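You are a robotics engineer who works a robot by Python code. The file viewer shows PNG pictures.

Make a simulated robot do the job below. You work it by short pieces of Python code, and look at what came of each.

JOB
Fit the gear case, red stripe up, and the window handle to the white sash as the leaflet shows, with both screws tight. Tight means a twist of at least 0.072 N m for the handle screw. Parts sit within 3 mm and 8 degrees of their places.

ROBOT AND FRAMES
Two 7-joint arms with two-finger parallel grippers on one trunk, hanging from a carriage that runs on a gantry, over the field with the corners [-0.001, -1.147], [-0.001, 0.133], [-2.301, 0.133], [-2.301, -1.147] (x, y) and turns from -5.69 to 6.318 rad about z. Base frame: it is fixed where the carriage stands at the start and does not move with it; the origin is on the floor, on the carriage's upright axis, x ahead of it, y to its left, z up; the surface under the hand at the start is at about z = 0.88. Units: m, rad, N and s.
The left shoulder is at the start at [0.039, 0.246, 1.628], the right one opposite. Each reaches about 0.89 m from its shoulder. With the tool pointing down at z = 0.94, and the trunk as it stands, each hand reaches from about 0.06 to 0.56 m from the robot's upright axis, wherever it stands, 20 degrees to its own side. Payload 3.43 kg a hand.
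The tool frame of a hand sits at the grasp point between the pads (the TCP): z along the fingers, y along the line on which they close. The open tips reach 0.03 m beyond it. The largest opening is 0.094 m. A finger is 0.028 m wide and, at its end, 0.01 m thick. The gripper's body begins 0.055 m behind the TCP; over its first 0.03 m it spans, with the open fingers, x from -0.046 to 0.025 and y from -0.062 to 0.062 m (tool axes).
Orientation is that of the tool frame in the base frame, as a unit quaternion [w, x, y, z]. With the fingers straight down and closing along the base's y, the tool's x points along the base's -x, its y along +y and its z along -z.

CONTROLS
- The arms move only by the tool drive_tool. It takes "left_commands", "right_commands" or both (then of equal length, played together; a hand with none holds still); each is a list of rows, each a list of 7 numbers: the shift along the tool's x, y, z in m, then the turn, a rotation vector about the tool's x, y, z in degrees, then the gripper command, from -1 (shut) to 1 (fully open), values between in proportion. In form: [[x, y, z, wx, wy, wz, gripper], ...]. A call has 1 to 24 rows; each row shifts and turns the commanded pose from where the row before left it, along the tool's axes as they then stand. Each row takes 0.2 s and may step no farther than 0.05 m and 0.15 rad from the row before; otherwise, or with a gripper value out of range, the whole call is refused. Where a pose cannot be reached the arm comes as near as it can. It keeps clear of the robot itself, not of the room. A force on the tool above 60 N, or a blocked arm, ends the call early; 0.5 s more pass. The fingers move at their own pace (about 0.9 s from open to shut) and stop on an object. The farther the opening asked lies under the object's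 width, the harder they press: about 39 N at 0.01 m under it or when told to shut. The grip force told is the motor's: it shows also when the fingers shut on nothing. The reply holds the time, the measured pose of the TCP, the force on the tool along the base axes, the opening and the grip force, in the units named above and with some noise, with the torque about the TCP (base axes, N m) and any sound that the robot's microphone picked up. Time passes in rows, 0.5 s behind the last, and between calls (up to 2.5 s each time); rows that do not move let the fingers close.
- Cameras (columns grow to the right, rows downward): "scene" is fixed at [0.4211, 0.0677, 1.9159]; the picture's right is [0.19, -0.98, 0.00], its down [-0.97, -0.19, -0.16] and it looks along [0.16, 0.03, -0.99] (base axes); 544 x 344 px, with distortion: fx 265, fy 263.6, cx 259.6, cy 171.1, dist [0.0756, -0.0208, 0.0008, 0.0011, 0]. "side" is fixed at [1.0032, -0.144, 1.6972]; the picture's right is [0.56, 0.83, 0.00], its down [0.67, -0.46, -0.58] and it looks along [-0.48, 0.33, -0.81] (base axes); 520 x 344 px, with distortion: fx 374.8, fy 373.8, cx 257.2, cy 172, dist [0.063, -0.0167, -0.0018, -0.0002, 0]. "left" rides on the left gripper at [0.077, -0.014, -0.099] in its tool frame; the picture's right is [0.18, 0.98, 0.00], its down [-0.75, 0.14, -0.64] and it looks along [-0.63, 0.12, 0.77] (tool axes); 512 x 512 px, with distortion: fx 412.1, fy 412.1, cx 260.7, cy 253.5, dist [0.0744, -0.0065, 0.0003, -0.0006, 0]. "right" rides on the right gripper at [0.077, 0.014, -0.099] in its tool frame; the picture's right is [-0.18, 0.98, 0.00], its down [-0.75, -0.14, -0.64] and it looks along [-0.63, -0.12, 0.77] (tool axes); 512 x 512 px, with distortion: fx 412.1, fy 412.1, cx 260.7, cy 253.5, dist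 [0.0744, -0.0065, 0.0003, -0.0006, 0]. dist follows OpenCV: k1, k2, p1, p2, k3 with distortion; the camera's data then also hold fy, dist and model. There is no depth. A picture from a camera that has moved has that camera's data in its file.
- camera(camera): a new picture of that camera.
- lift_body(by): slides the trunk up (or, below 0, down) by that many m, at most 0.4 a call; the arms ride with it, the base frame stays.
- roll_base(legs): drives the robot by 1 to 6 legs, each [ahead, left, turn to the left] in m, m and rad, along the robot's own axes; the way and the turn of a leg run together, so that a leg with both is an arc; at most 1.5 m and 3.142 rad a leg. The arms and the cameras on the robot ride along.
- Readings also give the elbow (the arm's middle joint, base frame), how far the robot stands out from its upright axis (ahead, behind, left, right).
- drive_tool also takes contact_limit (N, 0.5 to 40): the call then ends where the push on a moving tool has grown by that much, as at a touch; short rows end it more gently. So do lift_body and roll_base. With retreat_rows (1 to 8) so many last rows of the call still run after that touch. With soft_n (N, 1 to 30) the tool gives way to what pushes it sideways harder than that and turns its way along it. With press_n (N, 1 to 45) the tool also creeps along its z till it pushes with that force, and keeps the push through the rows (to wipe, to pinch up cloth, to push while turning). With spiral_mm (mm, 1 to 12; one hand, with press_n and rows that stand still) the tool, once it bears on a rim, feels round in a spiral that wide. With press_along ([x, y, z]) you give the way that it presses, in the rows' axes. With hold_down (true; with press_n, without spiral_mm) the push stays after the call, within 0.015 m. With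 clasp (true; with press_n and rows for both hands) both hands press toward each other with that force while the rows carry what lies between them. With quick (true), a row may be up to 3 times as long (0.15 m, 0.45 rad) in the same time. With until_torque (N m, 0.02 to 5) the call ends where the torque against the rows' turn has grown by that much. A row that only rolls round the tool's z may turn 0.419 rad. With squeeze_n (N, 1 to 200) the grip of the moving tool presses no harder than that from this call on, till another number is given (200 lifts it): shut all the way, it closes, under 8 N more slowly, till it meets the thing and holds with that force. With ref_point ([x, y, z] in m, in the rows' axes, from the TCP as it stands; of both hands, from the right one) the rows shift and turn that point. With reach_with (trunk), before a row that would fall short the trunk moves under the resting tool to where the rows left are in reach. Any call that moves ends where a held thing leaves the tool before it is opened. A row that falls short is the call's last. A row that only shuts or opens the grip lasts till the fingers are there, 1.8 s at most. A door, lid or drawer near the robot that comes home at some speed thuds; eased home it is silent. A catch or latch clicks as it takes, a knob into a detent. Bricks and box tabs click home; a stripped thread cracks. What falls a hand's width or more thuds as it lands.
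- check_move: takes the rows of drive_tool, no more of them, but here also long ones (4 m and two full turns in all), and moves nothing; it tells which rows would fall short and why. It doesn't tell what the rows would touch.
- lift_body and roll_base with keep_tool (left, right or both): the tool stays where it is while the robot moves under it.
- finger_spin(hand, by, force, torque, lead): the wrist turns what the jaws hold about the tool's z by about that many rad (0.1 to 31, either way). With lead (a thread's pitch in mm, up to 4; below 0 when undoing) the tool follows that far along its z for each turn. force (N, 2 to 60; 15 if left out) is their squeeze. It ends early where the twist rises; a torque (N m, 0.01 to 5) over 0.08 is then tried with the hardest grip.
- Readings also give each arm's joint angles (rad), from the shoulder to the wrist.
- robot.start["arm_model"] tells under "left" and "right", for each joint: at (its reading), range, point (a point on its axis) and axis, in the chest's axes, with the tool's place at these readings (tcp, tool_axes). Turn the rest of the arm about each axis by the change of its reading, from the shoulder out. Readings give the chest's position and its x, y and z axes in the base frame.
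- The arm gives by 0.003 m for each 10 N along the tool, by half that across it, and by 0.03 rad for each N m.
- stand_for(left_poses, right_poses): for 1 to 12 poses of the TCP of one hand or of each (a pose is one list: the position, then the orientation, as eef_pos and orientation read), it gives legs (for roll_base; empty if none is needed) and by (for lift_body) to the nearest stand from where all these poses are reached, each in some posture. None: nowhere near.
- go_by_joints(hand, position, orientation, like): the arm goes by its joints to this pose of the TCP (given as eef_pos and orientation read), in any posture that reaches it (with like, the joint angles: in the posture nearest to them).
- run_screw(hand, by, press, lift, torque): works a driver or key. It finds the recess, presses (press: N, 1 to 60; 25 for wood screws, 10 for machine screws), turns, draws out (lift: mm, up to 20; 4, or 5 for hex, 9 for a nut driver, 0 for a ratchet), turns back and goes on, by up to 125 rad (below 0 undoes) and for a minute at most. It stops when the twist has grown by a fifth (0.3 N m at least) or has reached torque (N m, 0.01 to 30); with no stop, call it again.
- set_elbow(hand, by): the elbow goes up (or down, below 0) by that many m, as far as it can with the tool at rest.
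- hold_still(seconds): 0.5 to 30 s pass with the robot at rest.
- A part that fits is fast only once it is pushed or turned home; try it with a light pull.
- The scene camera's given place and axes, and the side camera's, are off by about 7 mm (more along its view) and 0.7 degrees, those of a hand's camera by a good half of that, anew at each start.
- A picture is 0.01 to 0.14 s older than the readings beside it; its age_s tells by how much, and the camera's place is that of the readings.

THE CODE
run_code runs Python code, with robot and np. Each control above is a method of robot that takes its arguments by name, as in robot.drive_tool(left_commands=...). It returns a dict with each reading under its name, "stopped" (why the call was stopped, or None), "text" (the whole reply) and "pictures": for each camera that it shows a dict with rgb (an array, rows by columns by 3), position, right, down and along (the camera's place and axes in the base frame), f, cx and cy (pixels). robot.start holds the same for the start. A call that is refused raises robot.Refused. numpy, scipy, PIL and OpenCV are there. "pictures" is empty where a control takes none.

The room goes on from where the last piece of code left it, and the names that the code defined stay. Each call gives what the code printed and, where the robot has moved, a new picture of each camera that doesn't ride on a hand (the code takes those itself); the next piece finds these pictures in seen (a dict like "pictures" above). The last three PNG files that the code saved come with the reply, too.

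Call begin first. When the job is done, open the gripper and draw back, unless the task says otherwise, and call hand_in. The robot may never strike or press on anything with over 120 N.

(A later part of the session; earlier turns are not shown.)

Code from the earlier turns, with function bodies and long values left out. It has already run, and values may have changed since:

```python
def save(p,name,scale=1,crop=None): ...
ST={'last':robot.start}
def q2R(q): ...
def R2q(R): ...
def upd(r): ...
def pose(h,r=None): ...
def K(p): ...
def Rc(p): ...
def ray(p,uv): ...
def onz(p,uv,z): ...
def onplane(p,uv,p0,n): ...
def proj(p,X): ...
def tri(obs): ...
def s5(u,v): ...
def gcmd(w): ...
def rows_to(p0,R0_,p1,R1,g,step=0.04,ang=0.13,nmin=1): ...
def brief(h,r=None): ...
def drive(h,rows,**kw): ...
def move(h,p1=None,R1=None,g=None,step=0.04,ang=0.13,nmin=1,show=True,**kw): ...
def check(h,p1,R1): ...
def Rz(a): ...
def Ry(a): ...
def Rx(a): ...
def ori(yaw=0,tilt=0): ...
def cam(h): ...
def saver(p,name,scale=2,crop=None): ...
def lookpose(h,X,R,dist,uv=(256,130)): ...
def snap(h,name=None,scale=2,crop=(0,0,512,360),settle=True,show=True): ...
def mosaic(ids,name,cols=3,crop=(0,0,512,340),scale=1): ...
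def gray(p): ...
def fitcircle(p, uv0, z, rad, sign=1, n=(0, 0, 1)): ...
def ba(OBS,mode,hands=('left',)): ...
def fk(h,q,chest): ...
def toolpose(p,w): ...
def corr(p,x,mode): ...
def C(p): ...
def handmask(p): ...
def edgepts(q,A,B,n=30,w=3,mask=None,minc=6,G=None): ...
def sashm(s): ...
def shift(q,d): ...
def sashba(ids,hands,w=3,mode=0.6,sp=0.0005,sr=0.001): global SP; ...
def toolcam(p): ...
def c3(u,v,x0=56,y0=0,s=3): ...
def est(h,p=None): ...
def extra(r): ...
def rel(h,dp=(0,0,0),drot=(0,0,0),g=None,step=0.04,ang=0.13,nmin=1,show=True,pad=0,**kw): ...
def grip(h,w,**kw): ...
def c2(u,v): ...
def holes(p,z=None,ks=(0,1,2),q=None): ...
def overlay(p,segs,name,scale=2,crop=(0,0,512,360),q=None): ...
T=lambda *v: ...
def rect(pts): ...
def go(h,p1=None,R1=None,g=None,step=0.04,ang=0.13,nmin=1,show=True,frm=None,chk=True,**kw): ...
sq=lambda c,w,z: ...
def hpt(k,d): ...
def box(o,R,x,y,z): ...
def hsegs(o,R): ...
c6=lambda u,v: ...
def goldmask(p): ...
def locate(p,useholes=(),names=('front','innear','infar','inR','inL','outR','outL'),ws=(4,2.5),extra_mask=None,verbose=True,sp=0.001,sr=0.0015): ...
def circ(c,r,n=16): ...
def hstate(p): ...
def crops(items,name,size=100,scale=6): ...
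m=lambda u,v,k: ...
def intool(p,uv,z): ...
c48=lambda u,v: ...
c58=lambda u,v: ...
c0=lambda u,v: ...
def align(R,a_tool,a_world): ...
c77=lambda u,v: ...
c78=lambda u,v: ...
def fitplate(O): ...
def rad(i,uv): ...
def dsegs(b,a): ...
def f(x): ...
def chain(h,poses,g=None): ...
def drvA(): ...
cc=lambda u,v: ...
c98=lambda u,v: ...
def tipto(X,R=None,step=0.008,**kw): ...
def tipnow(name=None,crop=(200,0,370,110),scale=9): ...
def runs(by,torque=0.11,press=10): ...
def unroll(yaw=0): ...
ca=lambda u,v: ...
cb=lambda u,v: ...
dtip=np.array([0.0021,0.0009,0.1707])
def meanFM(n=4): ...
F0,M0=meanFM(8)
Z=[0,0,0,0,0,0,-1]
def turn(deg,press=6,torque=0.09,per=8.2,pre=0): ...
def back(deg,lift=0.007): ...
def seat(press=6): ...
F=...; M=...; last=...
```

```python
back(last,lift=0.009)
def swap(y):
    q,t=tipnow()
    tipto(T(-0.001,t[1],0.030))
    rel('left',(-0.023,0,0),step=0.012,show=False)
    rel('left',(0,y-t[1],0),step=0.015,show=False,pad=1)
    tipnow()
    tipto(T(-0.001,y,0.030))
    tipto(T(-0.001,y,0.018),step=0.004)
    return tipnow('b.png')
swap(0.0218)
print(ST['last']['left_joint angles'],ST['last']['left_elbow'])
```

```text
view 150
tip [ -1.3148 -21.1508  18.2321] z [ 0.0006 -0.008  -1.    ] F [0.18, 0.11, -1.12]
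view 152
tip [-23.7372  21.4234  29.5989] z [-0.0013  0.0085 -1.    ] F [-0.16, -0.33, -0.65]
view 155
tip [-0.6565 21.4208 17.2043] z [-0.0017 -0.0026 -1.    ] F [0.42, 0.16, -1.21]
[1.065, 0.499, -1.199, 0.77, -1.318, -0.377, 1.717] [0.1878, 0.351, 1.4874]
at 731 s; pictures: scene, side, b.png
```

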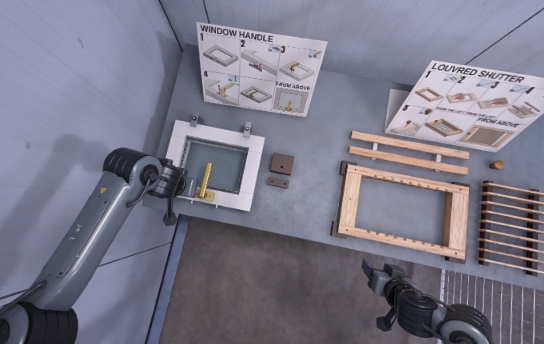

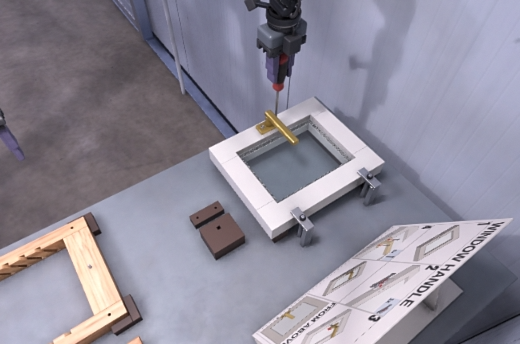

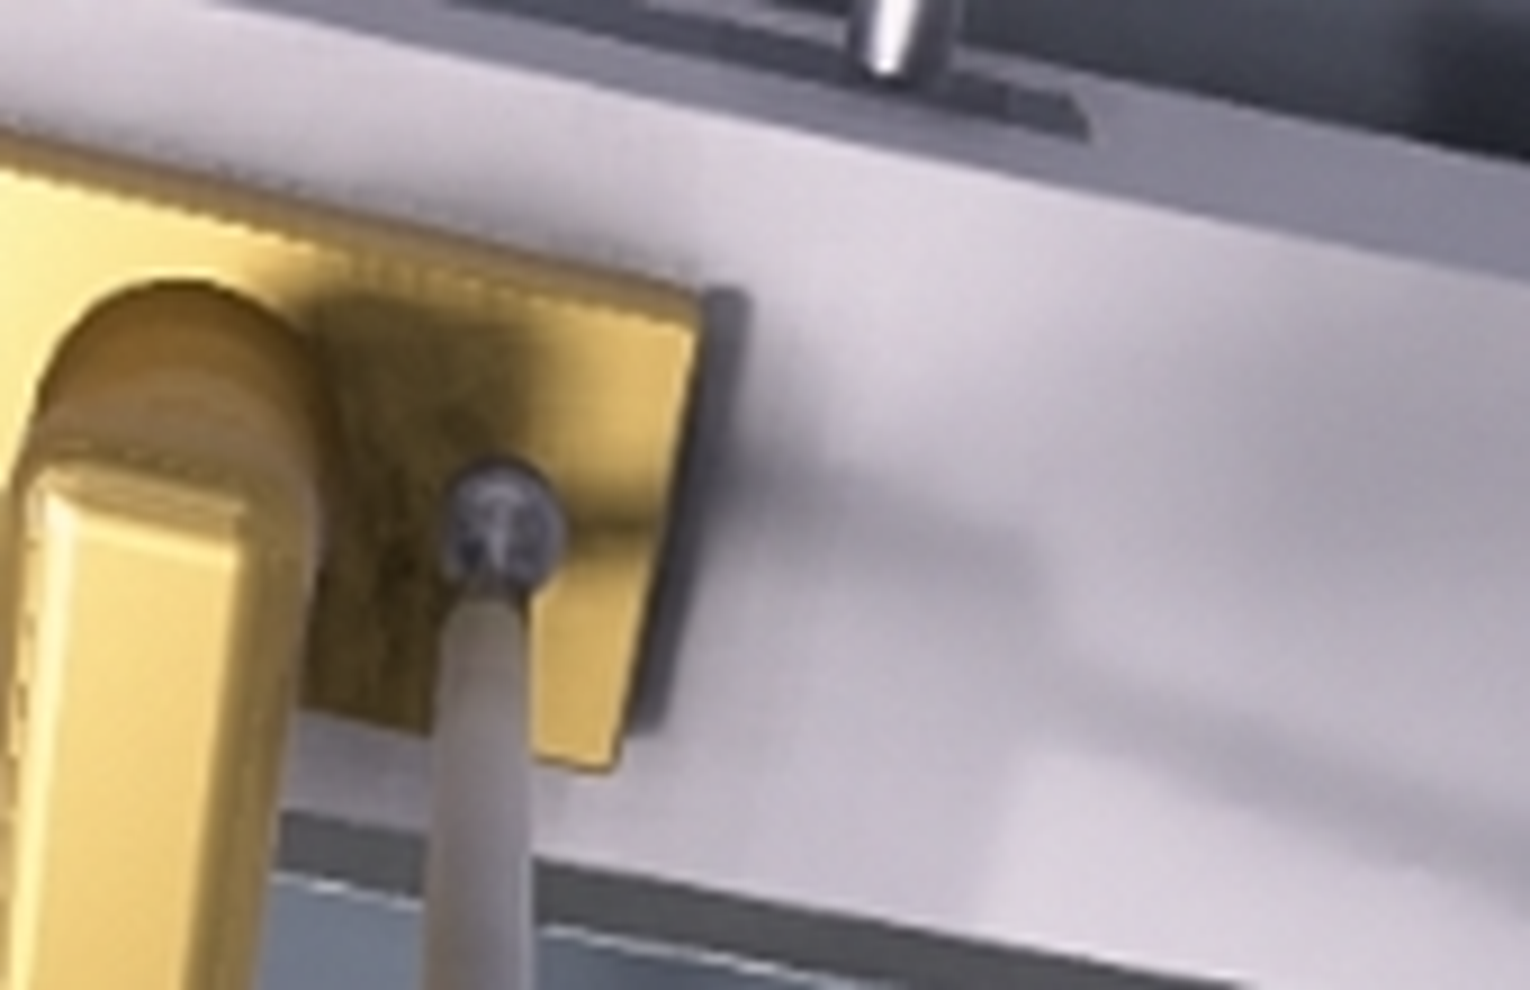

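```python
rel('left',(0,0.0008,0),show=False,pad=1)
seat(press=7); tipnow('b.png')
F,M=meanFM(6); print('start',F,M)
def creep(total,stepdeg,press=8,lim=0.10,n=4,guard=0.12):
    tot=0
    while tot<total-1:
        nn=int(np.ceil(stepdeg/5)); _,Ra=pose('left')
        r=drive('left',[[0,0,0,0,0,stepdeg/nn,-1]]*nn,press_n=press,until_torque=guard,ref_point=list(map(float,dtip))); extra(r)
        _,Rb=pose('left'); a=np.degrees(np.arctan2((Ra.T@Rb)[1,0],(Ra.T@Rb)[0,0])); tot+=a if r['stopped'] else stepdeg
        F,M=meanFM(n); _,Rb=pose('left')
        # twist about the driver's own axis at its tip
        Mt=M-np.cross(Rb@dtip,F-F0); tw=-Mt@Rb[:,2]
        print(round(tot,1),'F',F,'M',M,'twist',round(tw,3),r.get('sound',''))
        if r['stopped'] or tw>lim: break
    return tot
last=creep(120,20,lim=0.05,n=3)
tipnow('a.png')
```

```text
view 156
tip [-1.0248 22.1682 10.0513] z [-0.0076 -0.0059 -1.    ] F [-1.47, -0.47, 4.45]
start [-1.1117 -0.335   4.3533] [-0.0683  0.2133 -0.01  ]
20 F [-1.     -0.4667  6.5333] M [-0.0867  0.1933 -0.0133] twist -0.016 
40 F [-1.33   -0.12    5.8733] M [-0.0133  0.22    0.0033] twist -0.0 
60 F [-1.0367 -0.3567  8.1467] M [-0.0633  0.2267  0.0033] twist 0.002 
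80 F [-0.6567 -0.6433  8.4667] M [-0.1133  0.11    0.0233] twist 0.023 
100 F [-0.4133 -0.56    5.8867] M [-0.1     0.0667  0.0433] twist 0.043 
120 F [-0.4133 -0.55    8.0567] M [-0.08    0.0633  0.09  ] twist 0.092 
view 157
tip [ 1.4811 22.0683  8.4768] z [ 0.0067 -0.0023 -1.    ] F [-0.35, -0.23, 8.15]
at 757 s; pictures: scene, side, b.png, a.png
```

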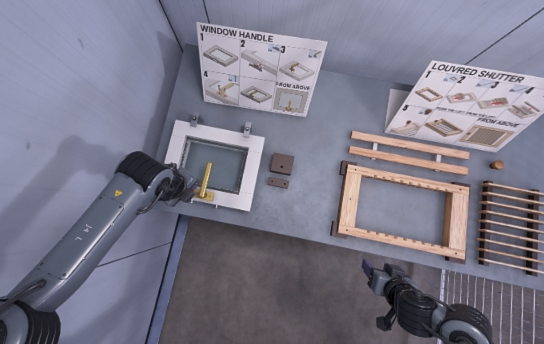

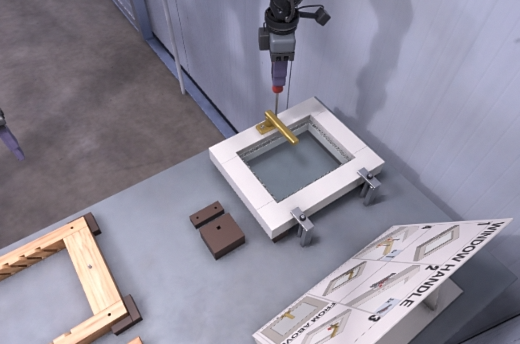

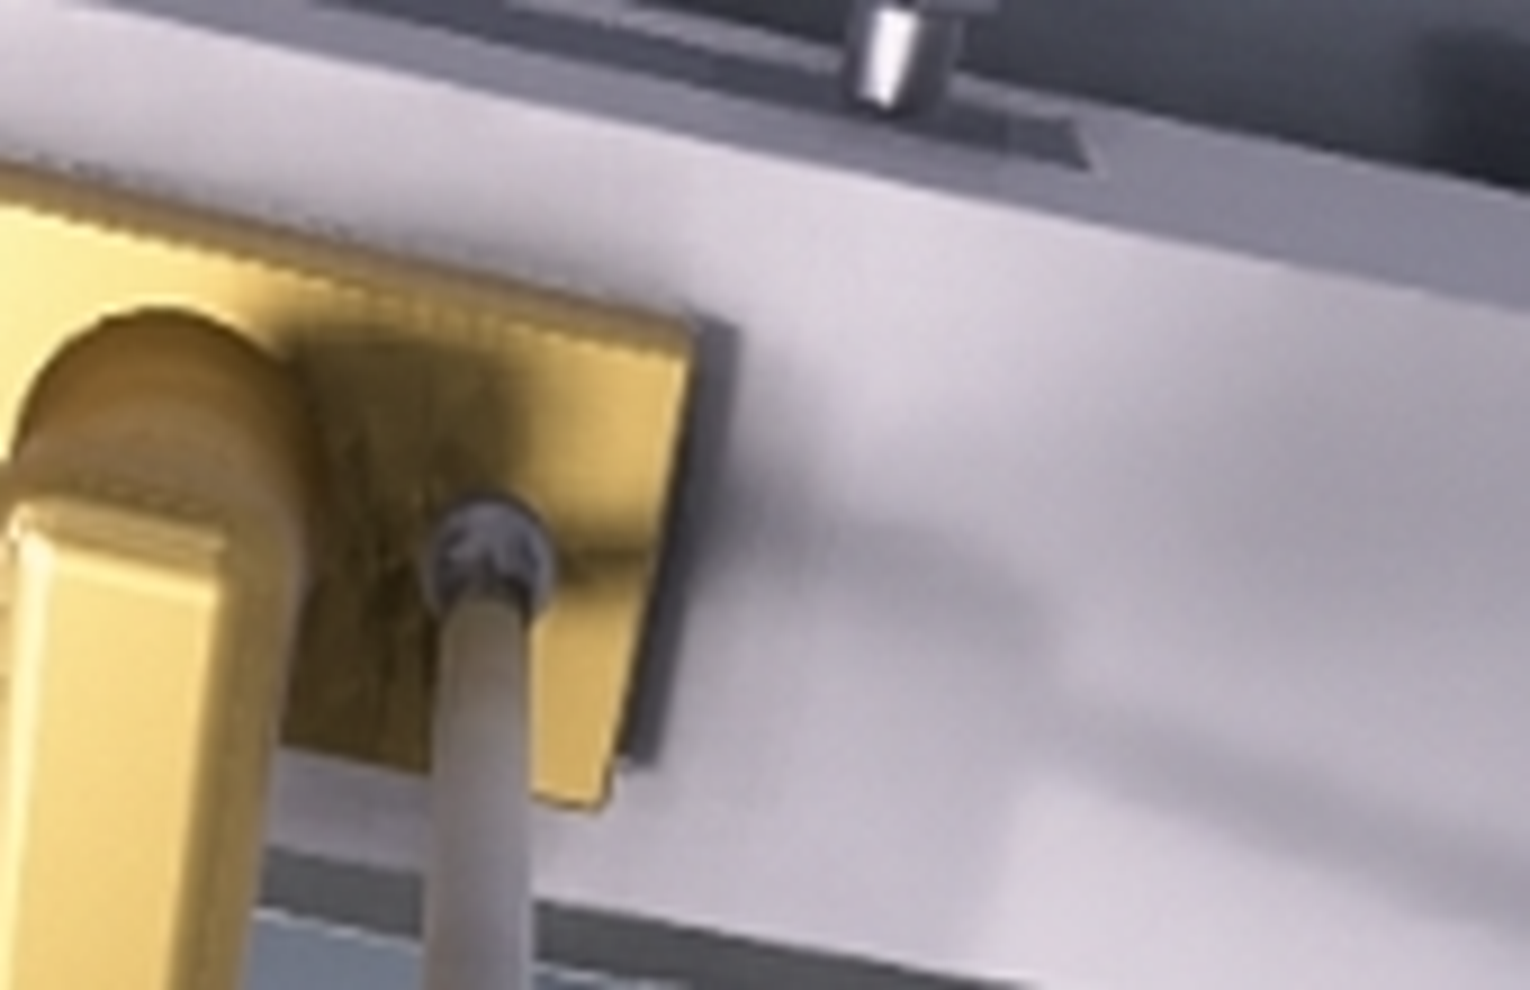

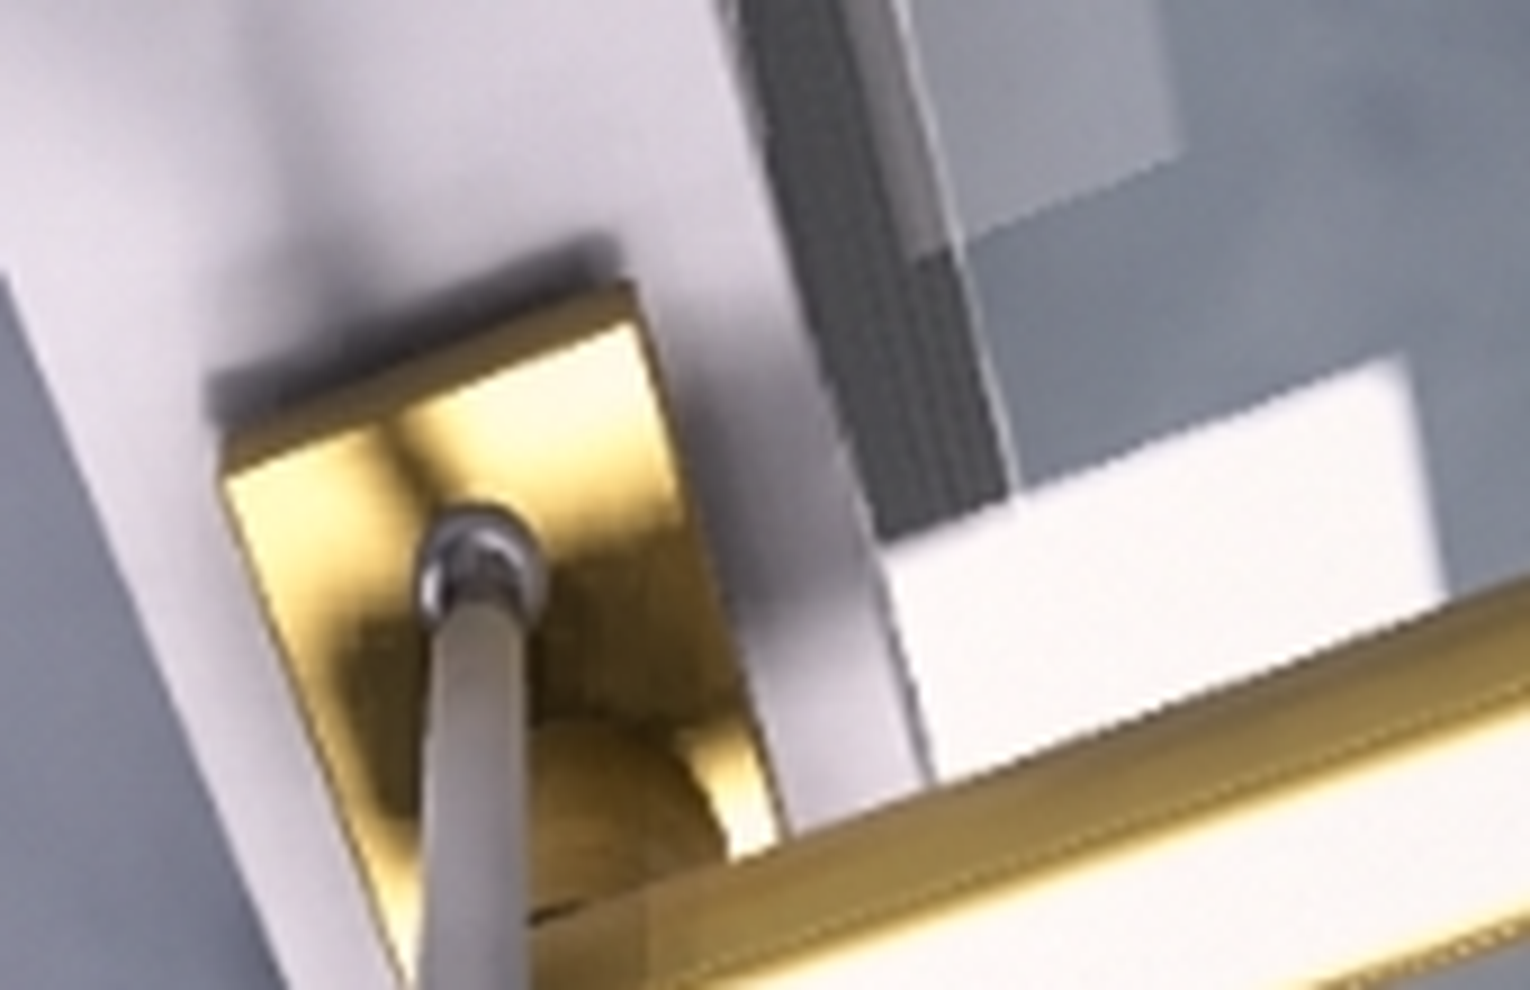

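```python
F,M=meanFM(10); print(F,M)
last+=creep(18,6,press=10,lim=0.105,n=8,guard=0.1)
F,M=meanFM(10); print(F,M,last)
tipnow('a.png')
```

```text
[-0.309 -0.518  7.764] [-0.081  0.041  0.072]
6 F [-0.435  -0.99    9.8988] M [-0.1487  0.06    0.095 ] twist 0.098 
12 F [-0.63   -1.1062  9.535 ] M [-0.1775  0.0763  0.1162] twist 0.12 
[-0.347 -0.975  9.494] [-0.188  0.068  0.091] 132
view 158
tip [ 2.741  22.3902  8.8054] z [ 0.0033 -0.0103 -0.9999] F [-0.6, -0.77, 9.4]
at 777 s; pictures: scene, side, a.png
```

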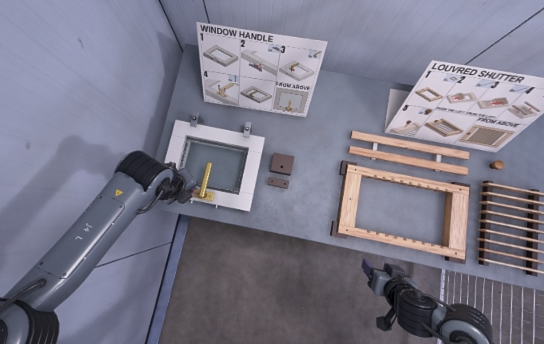

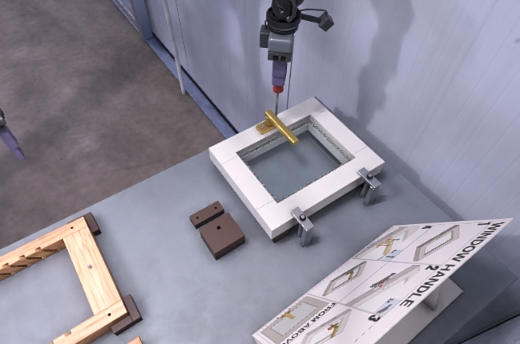

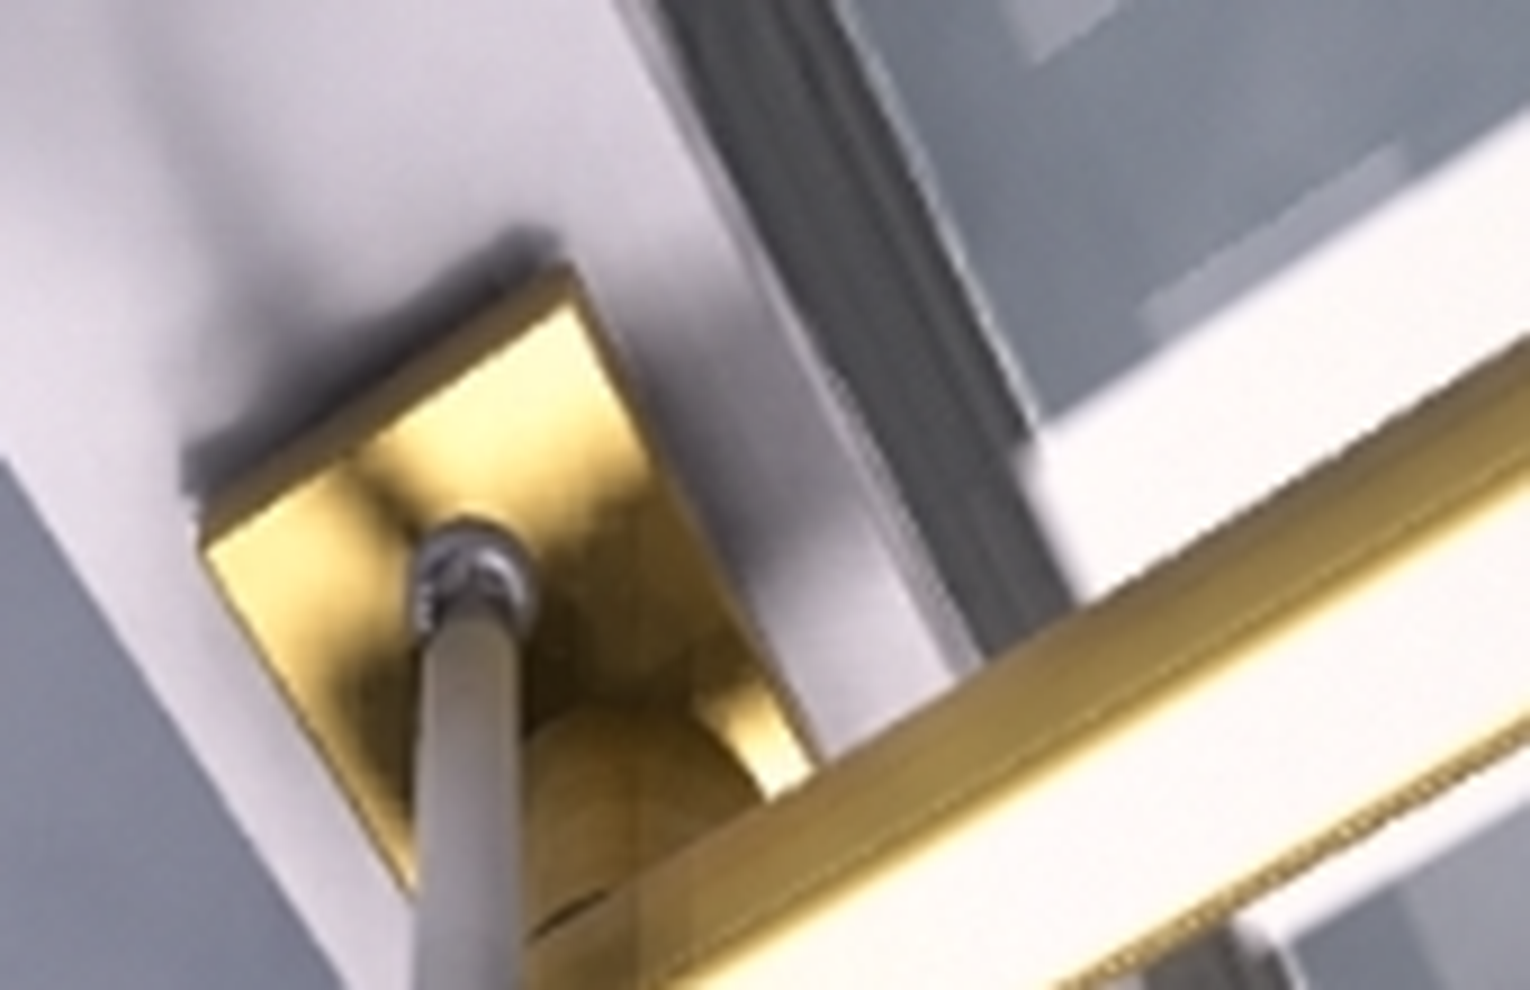

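```python
last+=creep(4,4,press=10,lim=0.105,n=10,guard=0.1)
def ease():
    tot=0
    for i in range(8):
        r=drive('left',[[0,0,0,0,0,-2,-1],Z],ref_point=list(map(float,dtip))); extra(r); tot+=2
        F,M=meanFM(3); print('eased',tot,F,M)
        if M[2]<0.025: break
    return tot
last-=ease()
r=drive('left',[[0,0,-0.002,0,0,0,-1]]*5+[Z]); extra(r); print(r['left_wrist_force'])
F,M=meanFM(12); print('free',F,M,last)
tipnow('a.png')
```

```text
4 F [-0.015 -0.805  7.5  ] M [-0.122  0.017  0.113] twist 0.116 
eased 2 [-0.06   -0.9233  7.1733] [-0.16    0.     -0.0167]
[-1.1, 0.3, -1.2]
free [-0.0908  0.0692 -0.7725] [-0.0033  0.0067 -0.0125] 134
view 159
tip [-0.3347 23.65   13.7817] z [-0.0008  0.0001 -1.    ] F [0.0, 0.07, -0.68]
at 793 s; pictures: scene, side, a.png
```

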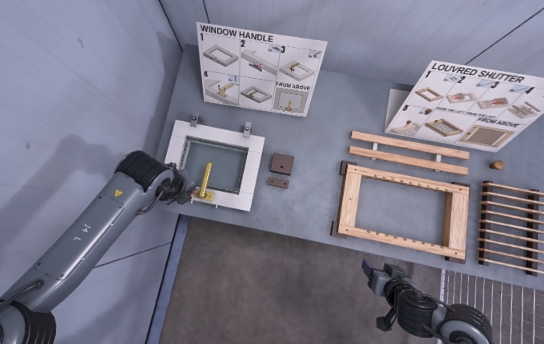

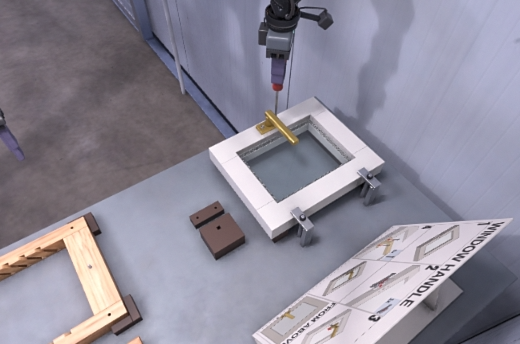

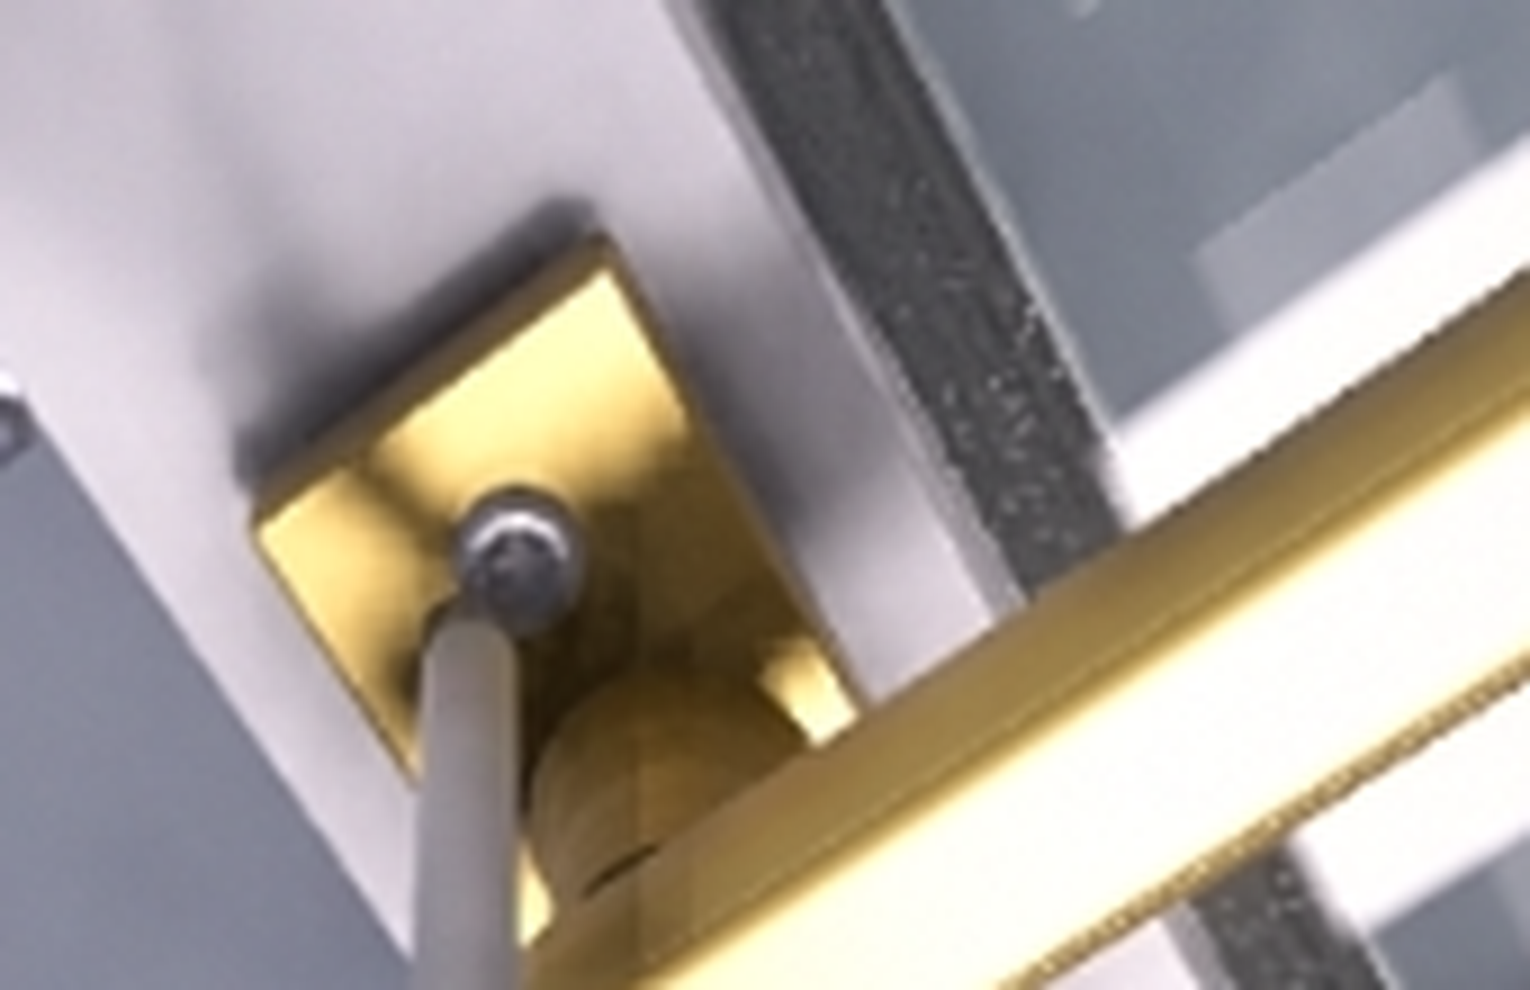

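```python
r=drive('left',[[0,0,-0.003,0,0,0,-1]]*2+[Z]); extra(r)
p=snap('left'); q,tp,tR=locate(p,verbose=False)
u0=np.array(proj(q,tp+tR@dtip)).ravel(); print(u0)
J=np.array([(np.array(proj(q,tp+tR@(dtip+1e-3*np.eye(3)[k]))).ravel()-u0) for k in range(2)]).T
d=np.linalg.solve(J,np.array([-2.0,2.0])); print('shift mm',d)
save(p,'a.png',9,(200,0,370,110))
```

```text
view 160
[254.9018  60.2205]
shift mm [-1.3282 -1.0139]
at 794 s; pictures: scene, side, a.png
```

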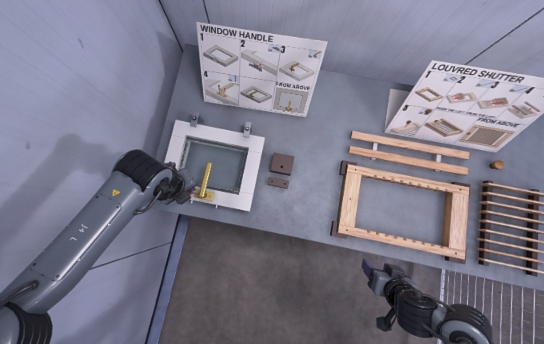

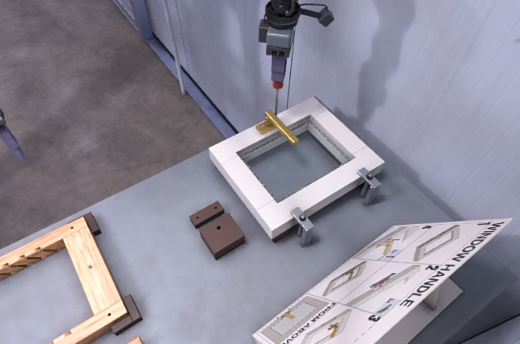

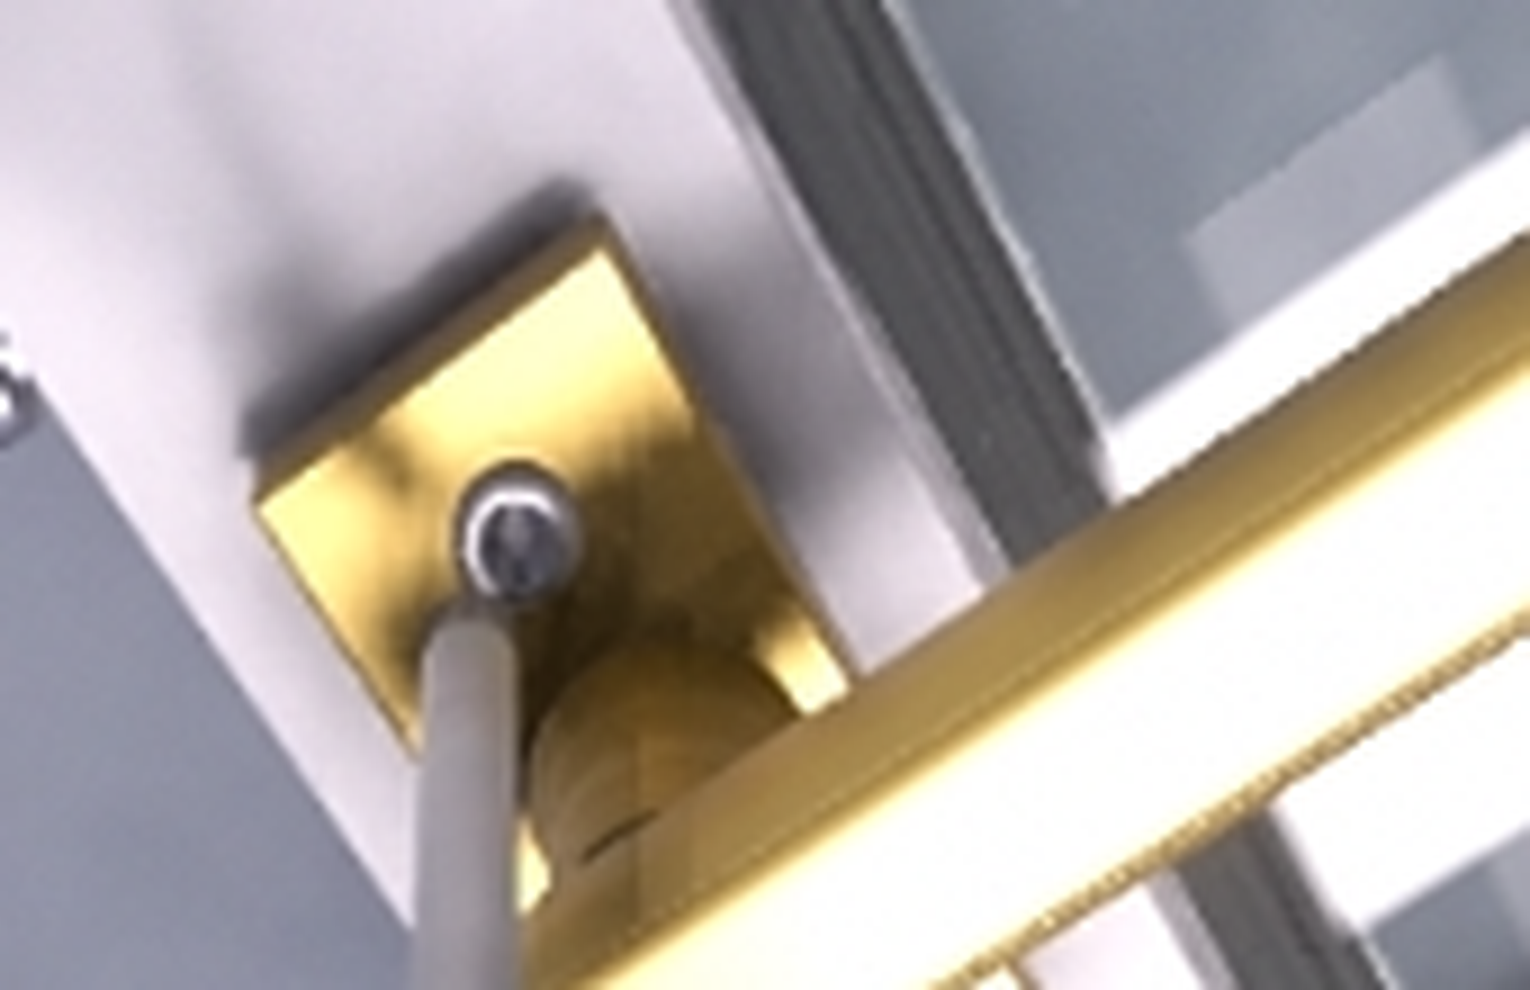

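```python
dtip=dtip+np.array([d[0],d[1],0])*1e-3
n=int(np.ceil(last/8.2)); r=drive('left',[[0,0,0,0,0,-last/n,-1]]*n,ref_point=list(map(float,dtip))); extra(r)
q,t=swap(-0.0211)
print(ST['last']['left_joint angles'],ST['last']['left_elbow'])
```

```text
view 161
tip [-1.8767 22.1613 20.0558] z [-0.0008 -0.0013 -1.    ] F [-0.02, 0.16, -0.42]
view 163
tip [-24.3125 -20.9531  30.0537] z [-0.0009 -0.0013 -1.    ] F [0.08, 0.18, -0.63]
view 166
tip [ -1.7159 -21.4479  18.352 ] z [-0.0011 -0.0015 -1.    ] F [-0.01, -0.1, -0.68]
[1.112, 0.464, -1.346, 0.845, -1.297, -0.305, 1.864] [0.1951, 0.3386, 1.4981]
at 806 s; pictures: scene, side, b.png
```

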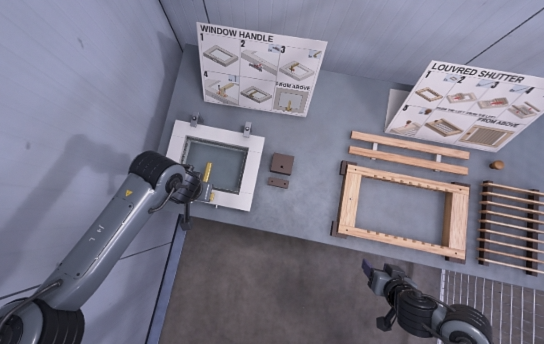

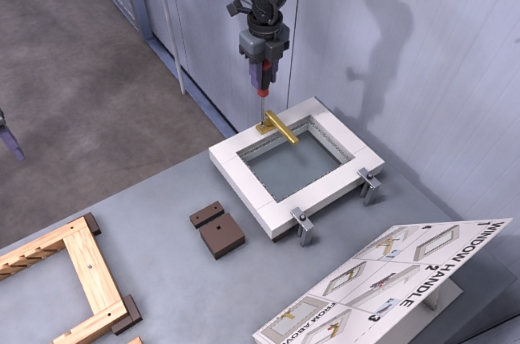

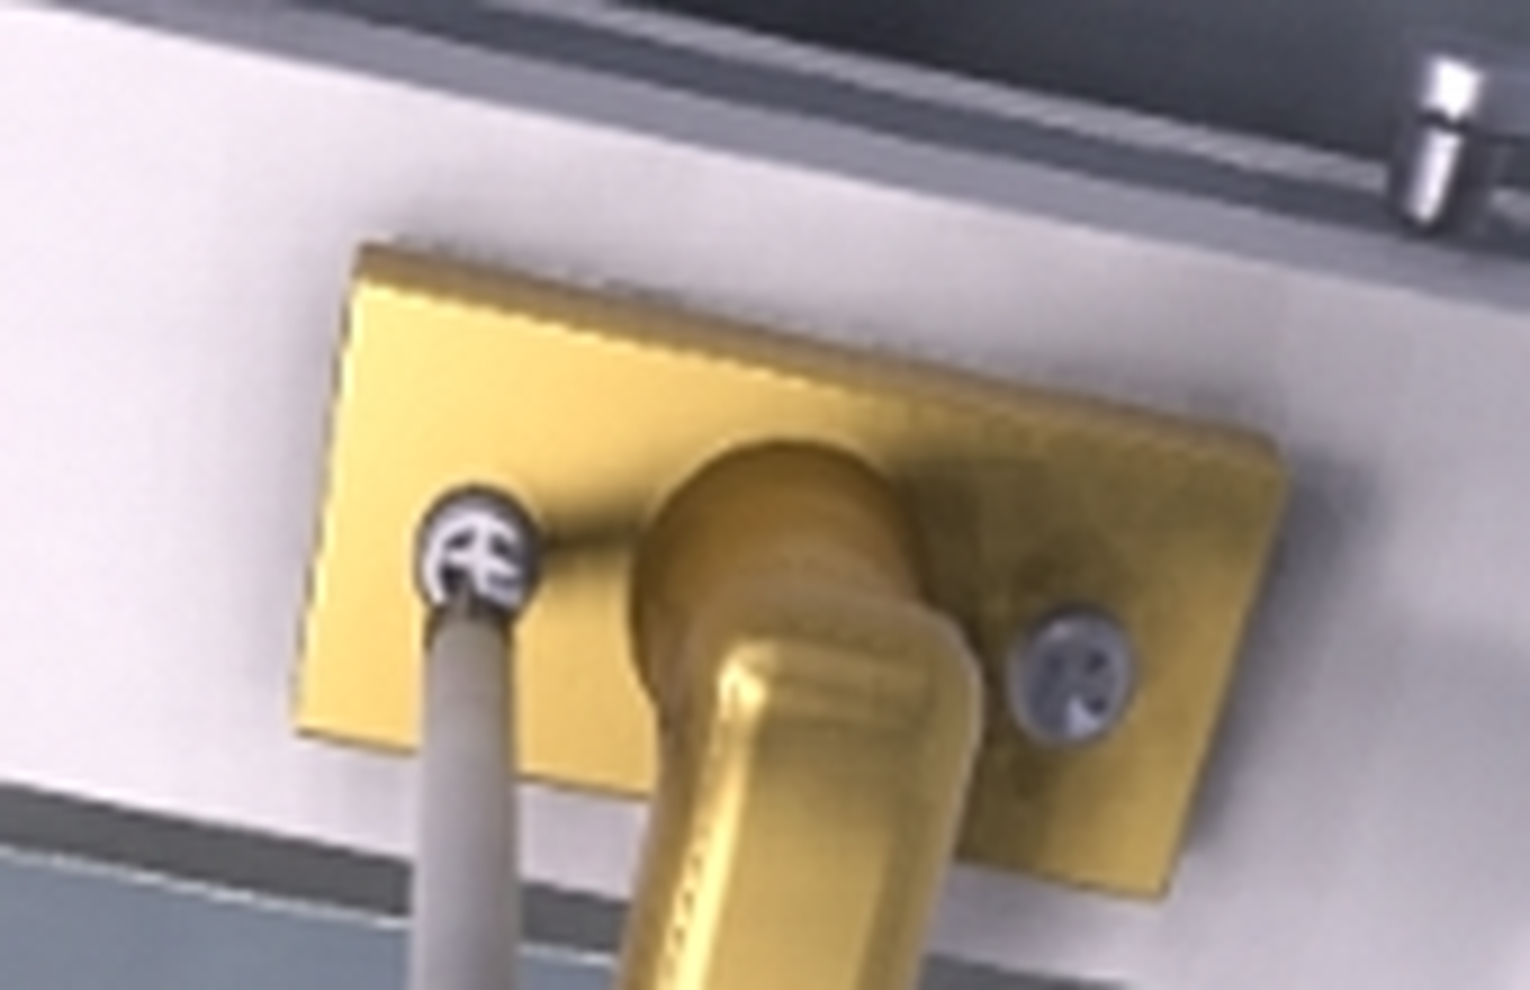

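```python
rel('left',(0.0005,0.0005,0),show=False,pad=1)
seat(press=9); tipnow('b.png')
F,M=meanFM(6); print('start',F,M)
last=creep(60,6,press=10,lim=0.095,n=6,guard=0.15)
F,M=meanFM(10); print(F,M,last)
tipnow('a.png')
```

```text
view 167
tip [ -1.44   -20.9123  10.0475] z [-0.0075 -0.0053 -1.    ] F [-1.87, -0.68, 6.6]
start [-1.44   -0.585   6.4183] [-0.0867  0.2367 -0.01  ]
6 F [-1.5967 -0.2883  8.19  ] M [-0.07    0.25   -0.0517] twist -0.053 
12 F [-1.4633 -0.2517  8.6967] M [-0.0383  0.2417  0.0067] twist 0.006 
18 F [-1.1583 -0.605   9.0367] M [-0.0717  0.2067  0.0217] twist 0.021 
24 F [-0.905  -0.4167  8.85  ] M [-0.0767  0.1483  0.1   ] twist 0.1 
[-0.774 -0.333  8.718] [-0.056  0.15   0.065] 24
view 168
tip [ -0.6452 -20.894    9.0406] z [ 0.0025 -0.0006 -1.    ] F [-0.79, -0.52, 8.4]
at 835 s; pictures: scene, side, b.png, a.png
```

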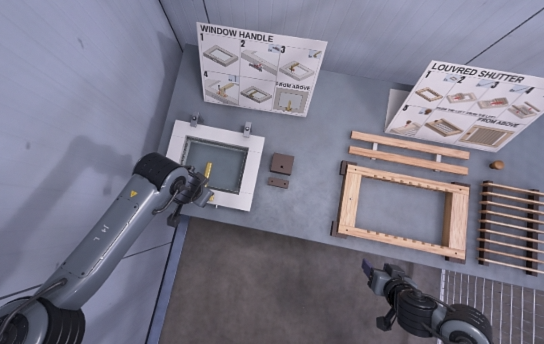

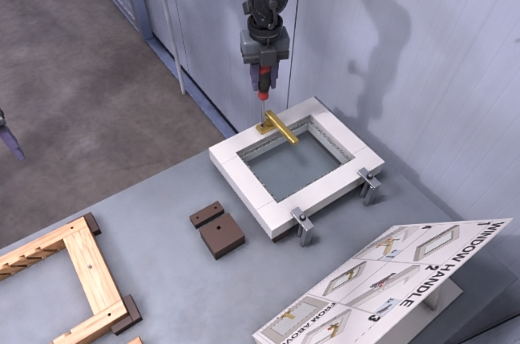

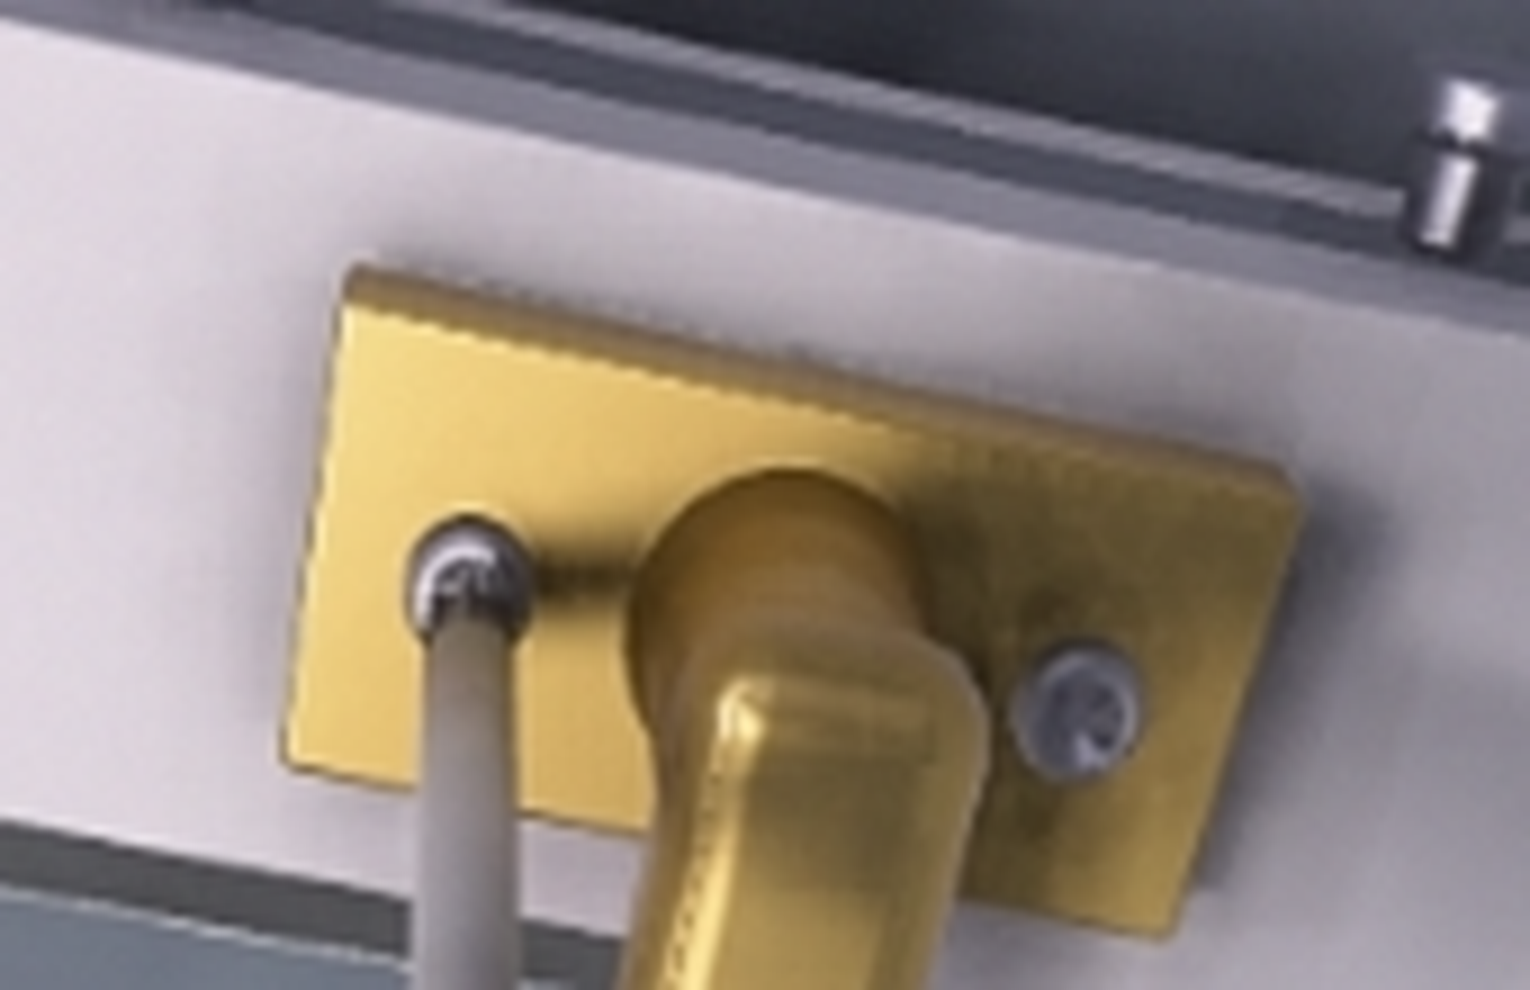

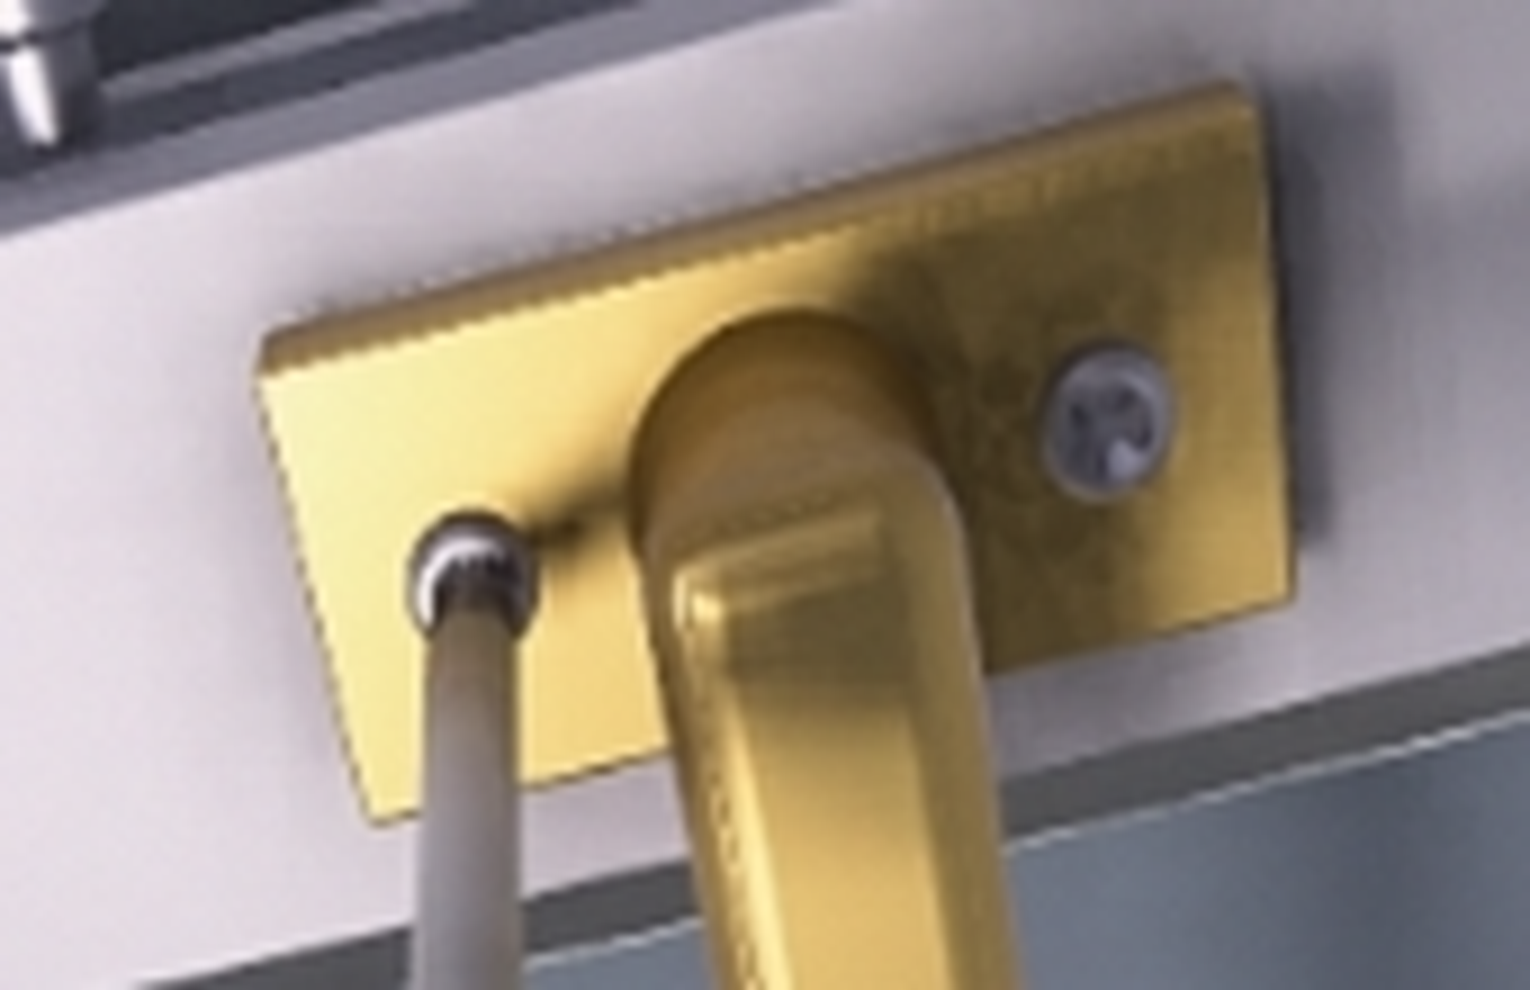

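```python
last+=creep(24,4,press=10,lim=0.108,n=10,guard=0.12)
F,M=meanFM(10); print(F,M,last)
tipnow('a.png')
```

```text
4 F [-0.941 -0.028  8.031] M [-0.021  0.155  0.079] twist 0.078 
8 F [-1.45  -0.535 10.583] M [-0.089  0.259  0.091] twist 0.089 
12 F [-0.891 -0.409  8.255] M [-0.061  0.161  0.085] twist 0.085 
16 F [-0.996 -0.327  8.94 ] M [-0.079  0.187  0.107] twist 0.106 
20 F [-0.88  -0.213  8.686] M [-0.043  0.164  0.11 ] twist 0.109 
[-1.041 -0.222  8.678] [-0.035  0.166  0.082] 44
view 169
tip [ -0.0706 -20.6999   8.6379] z [-0.0015  0.0023 -1.    ] F [-0.79, -0.28, 7.94]
at 870 s; pictures: scene, side, a.png
```

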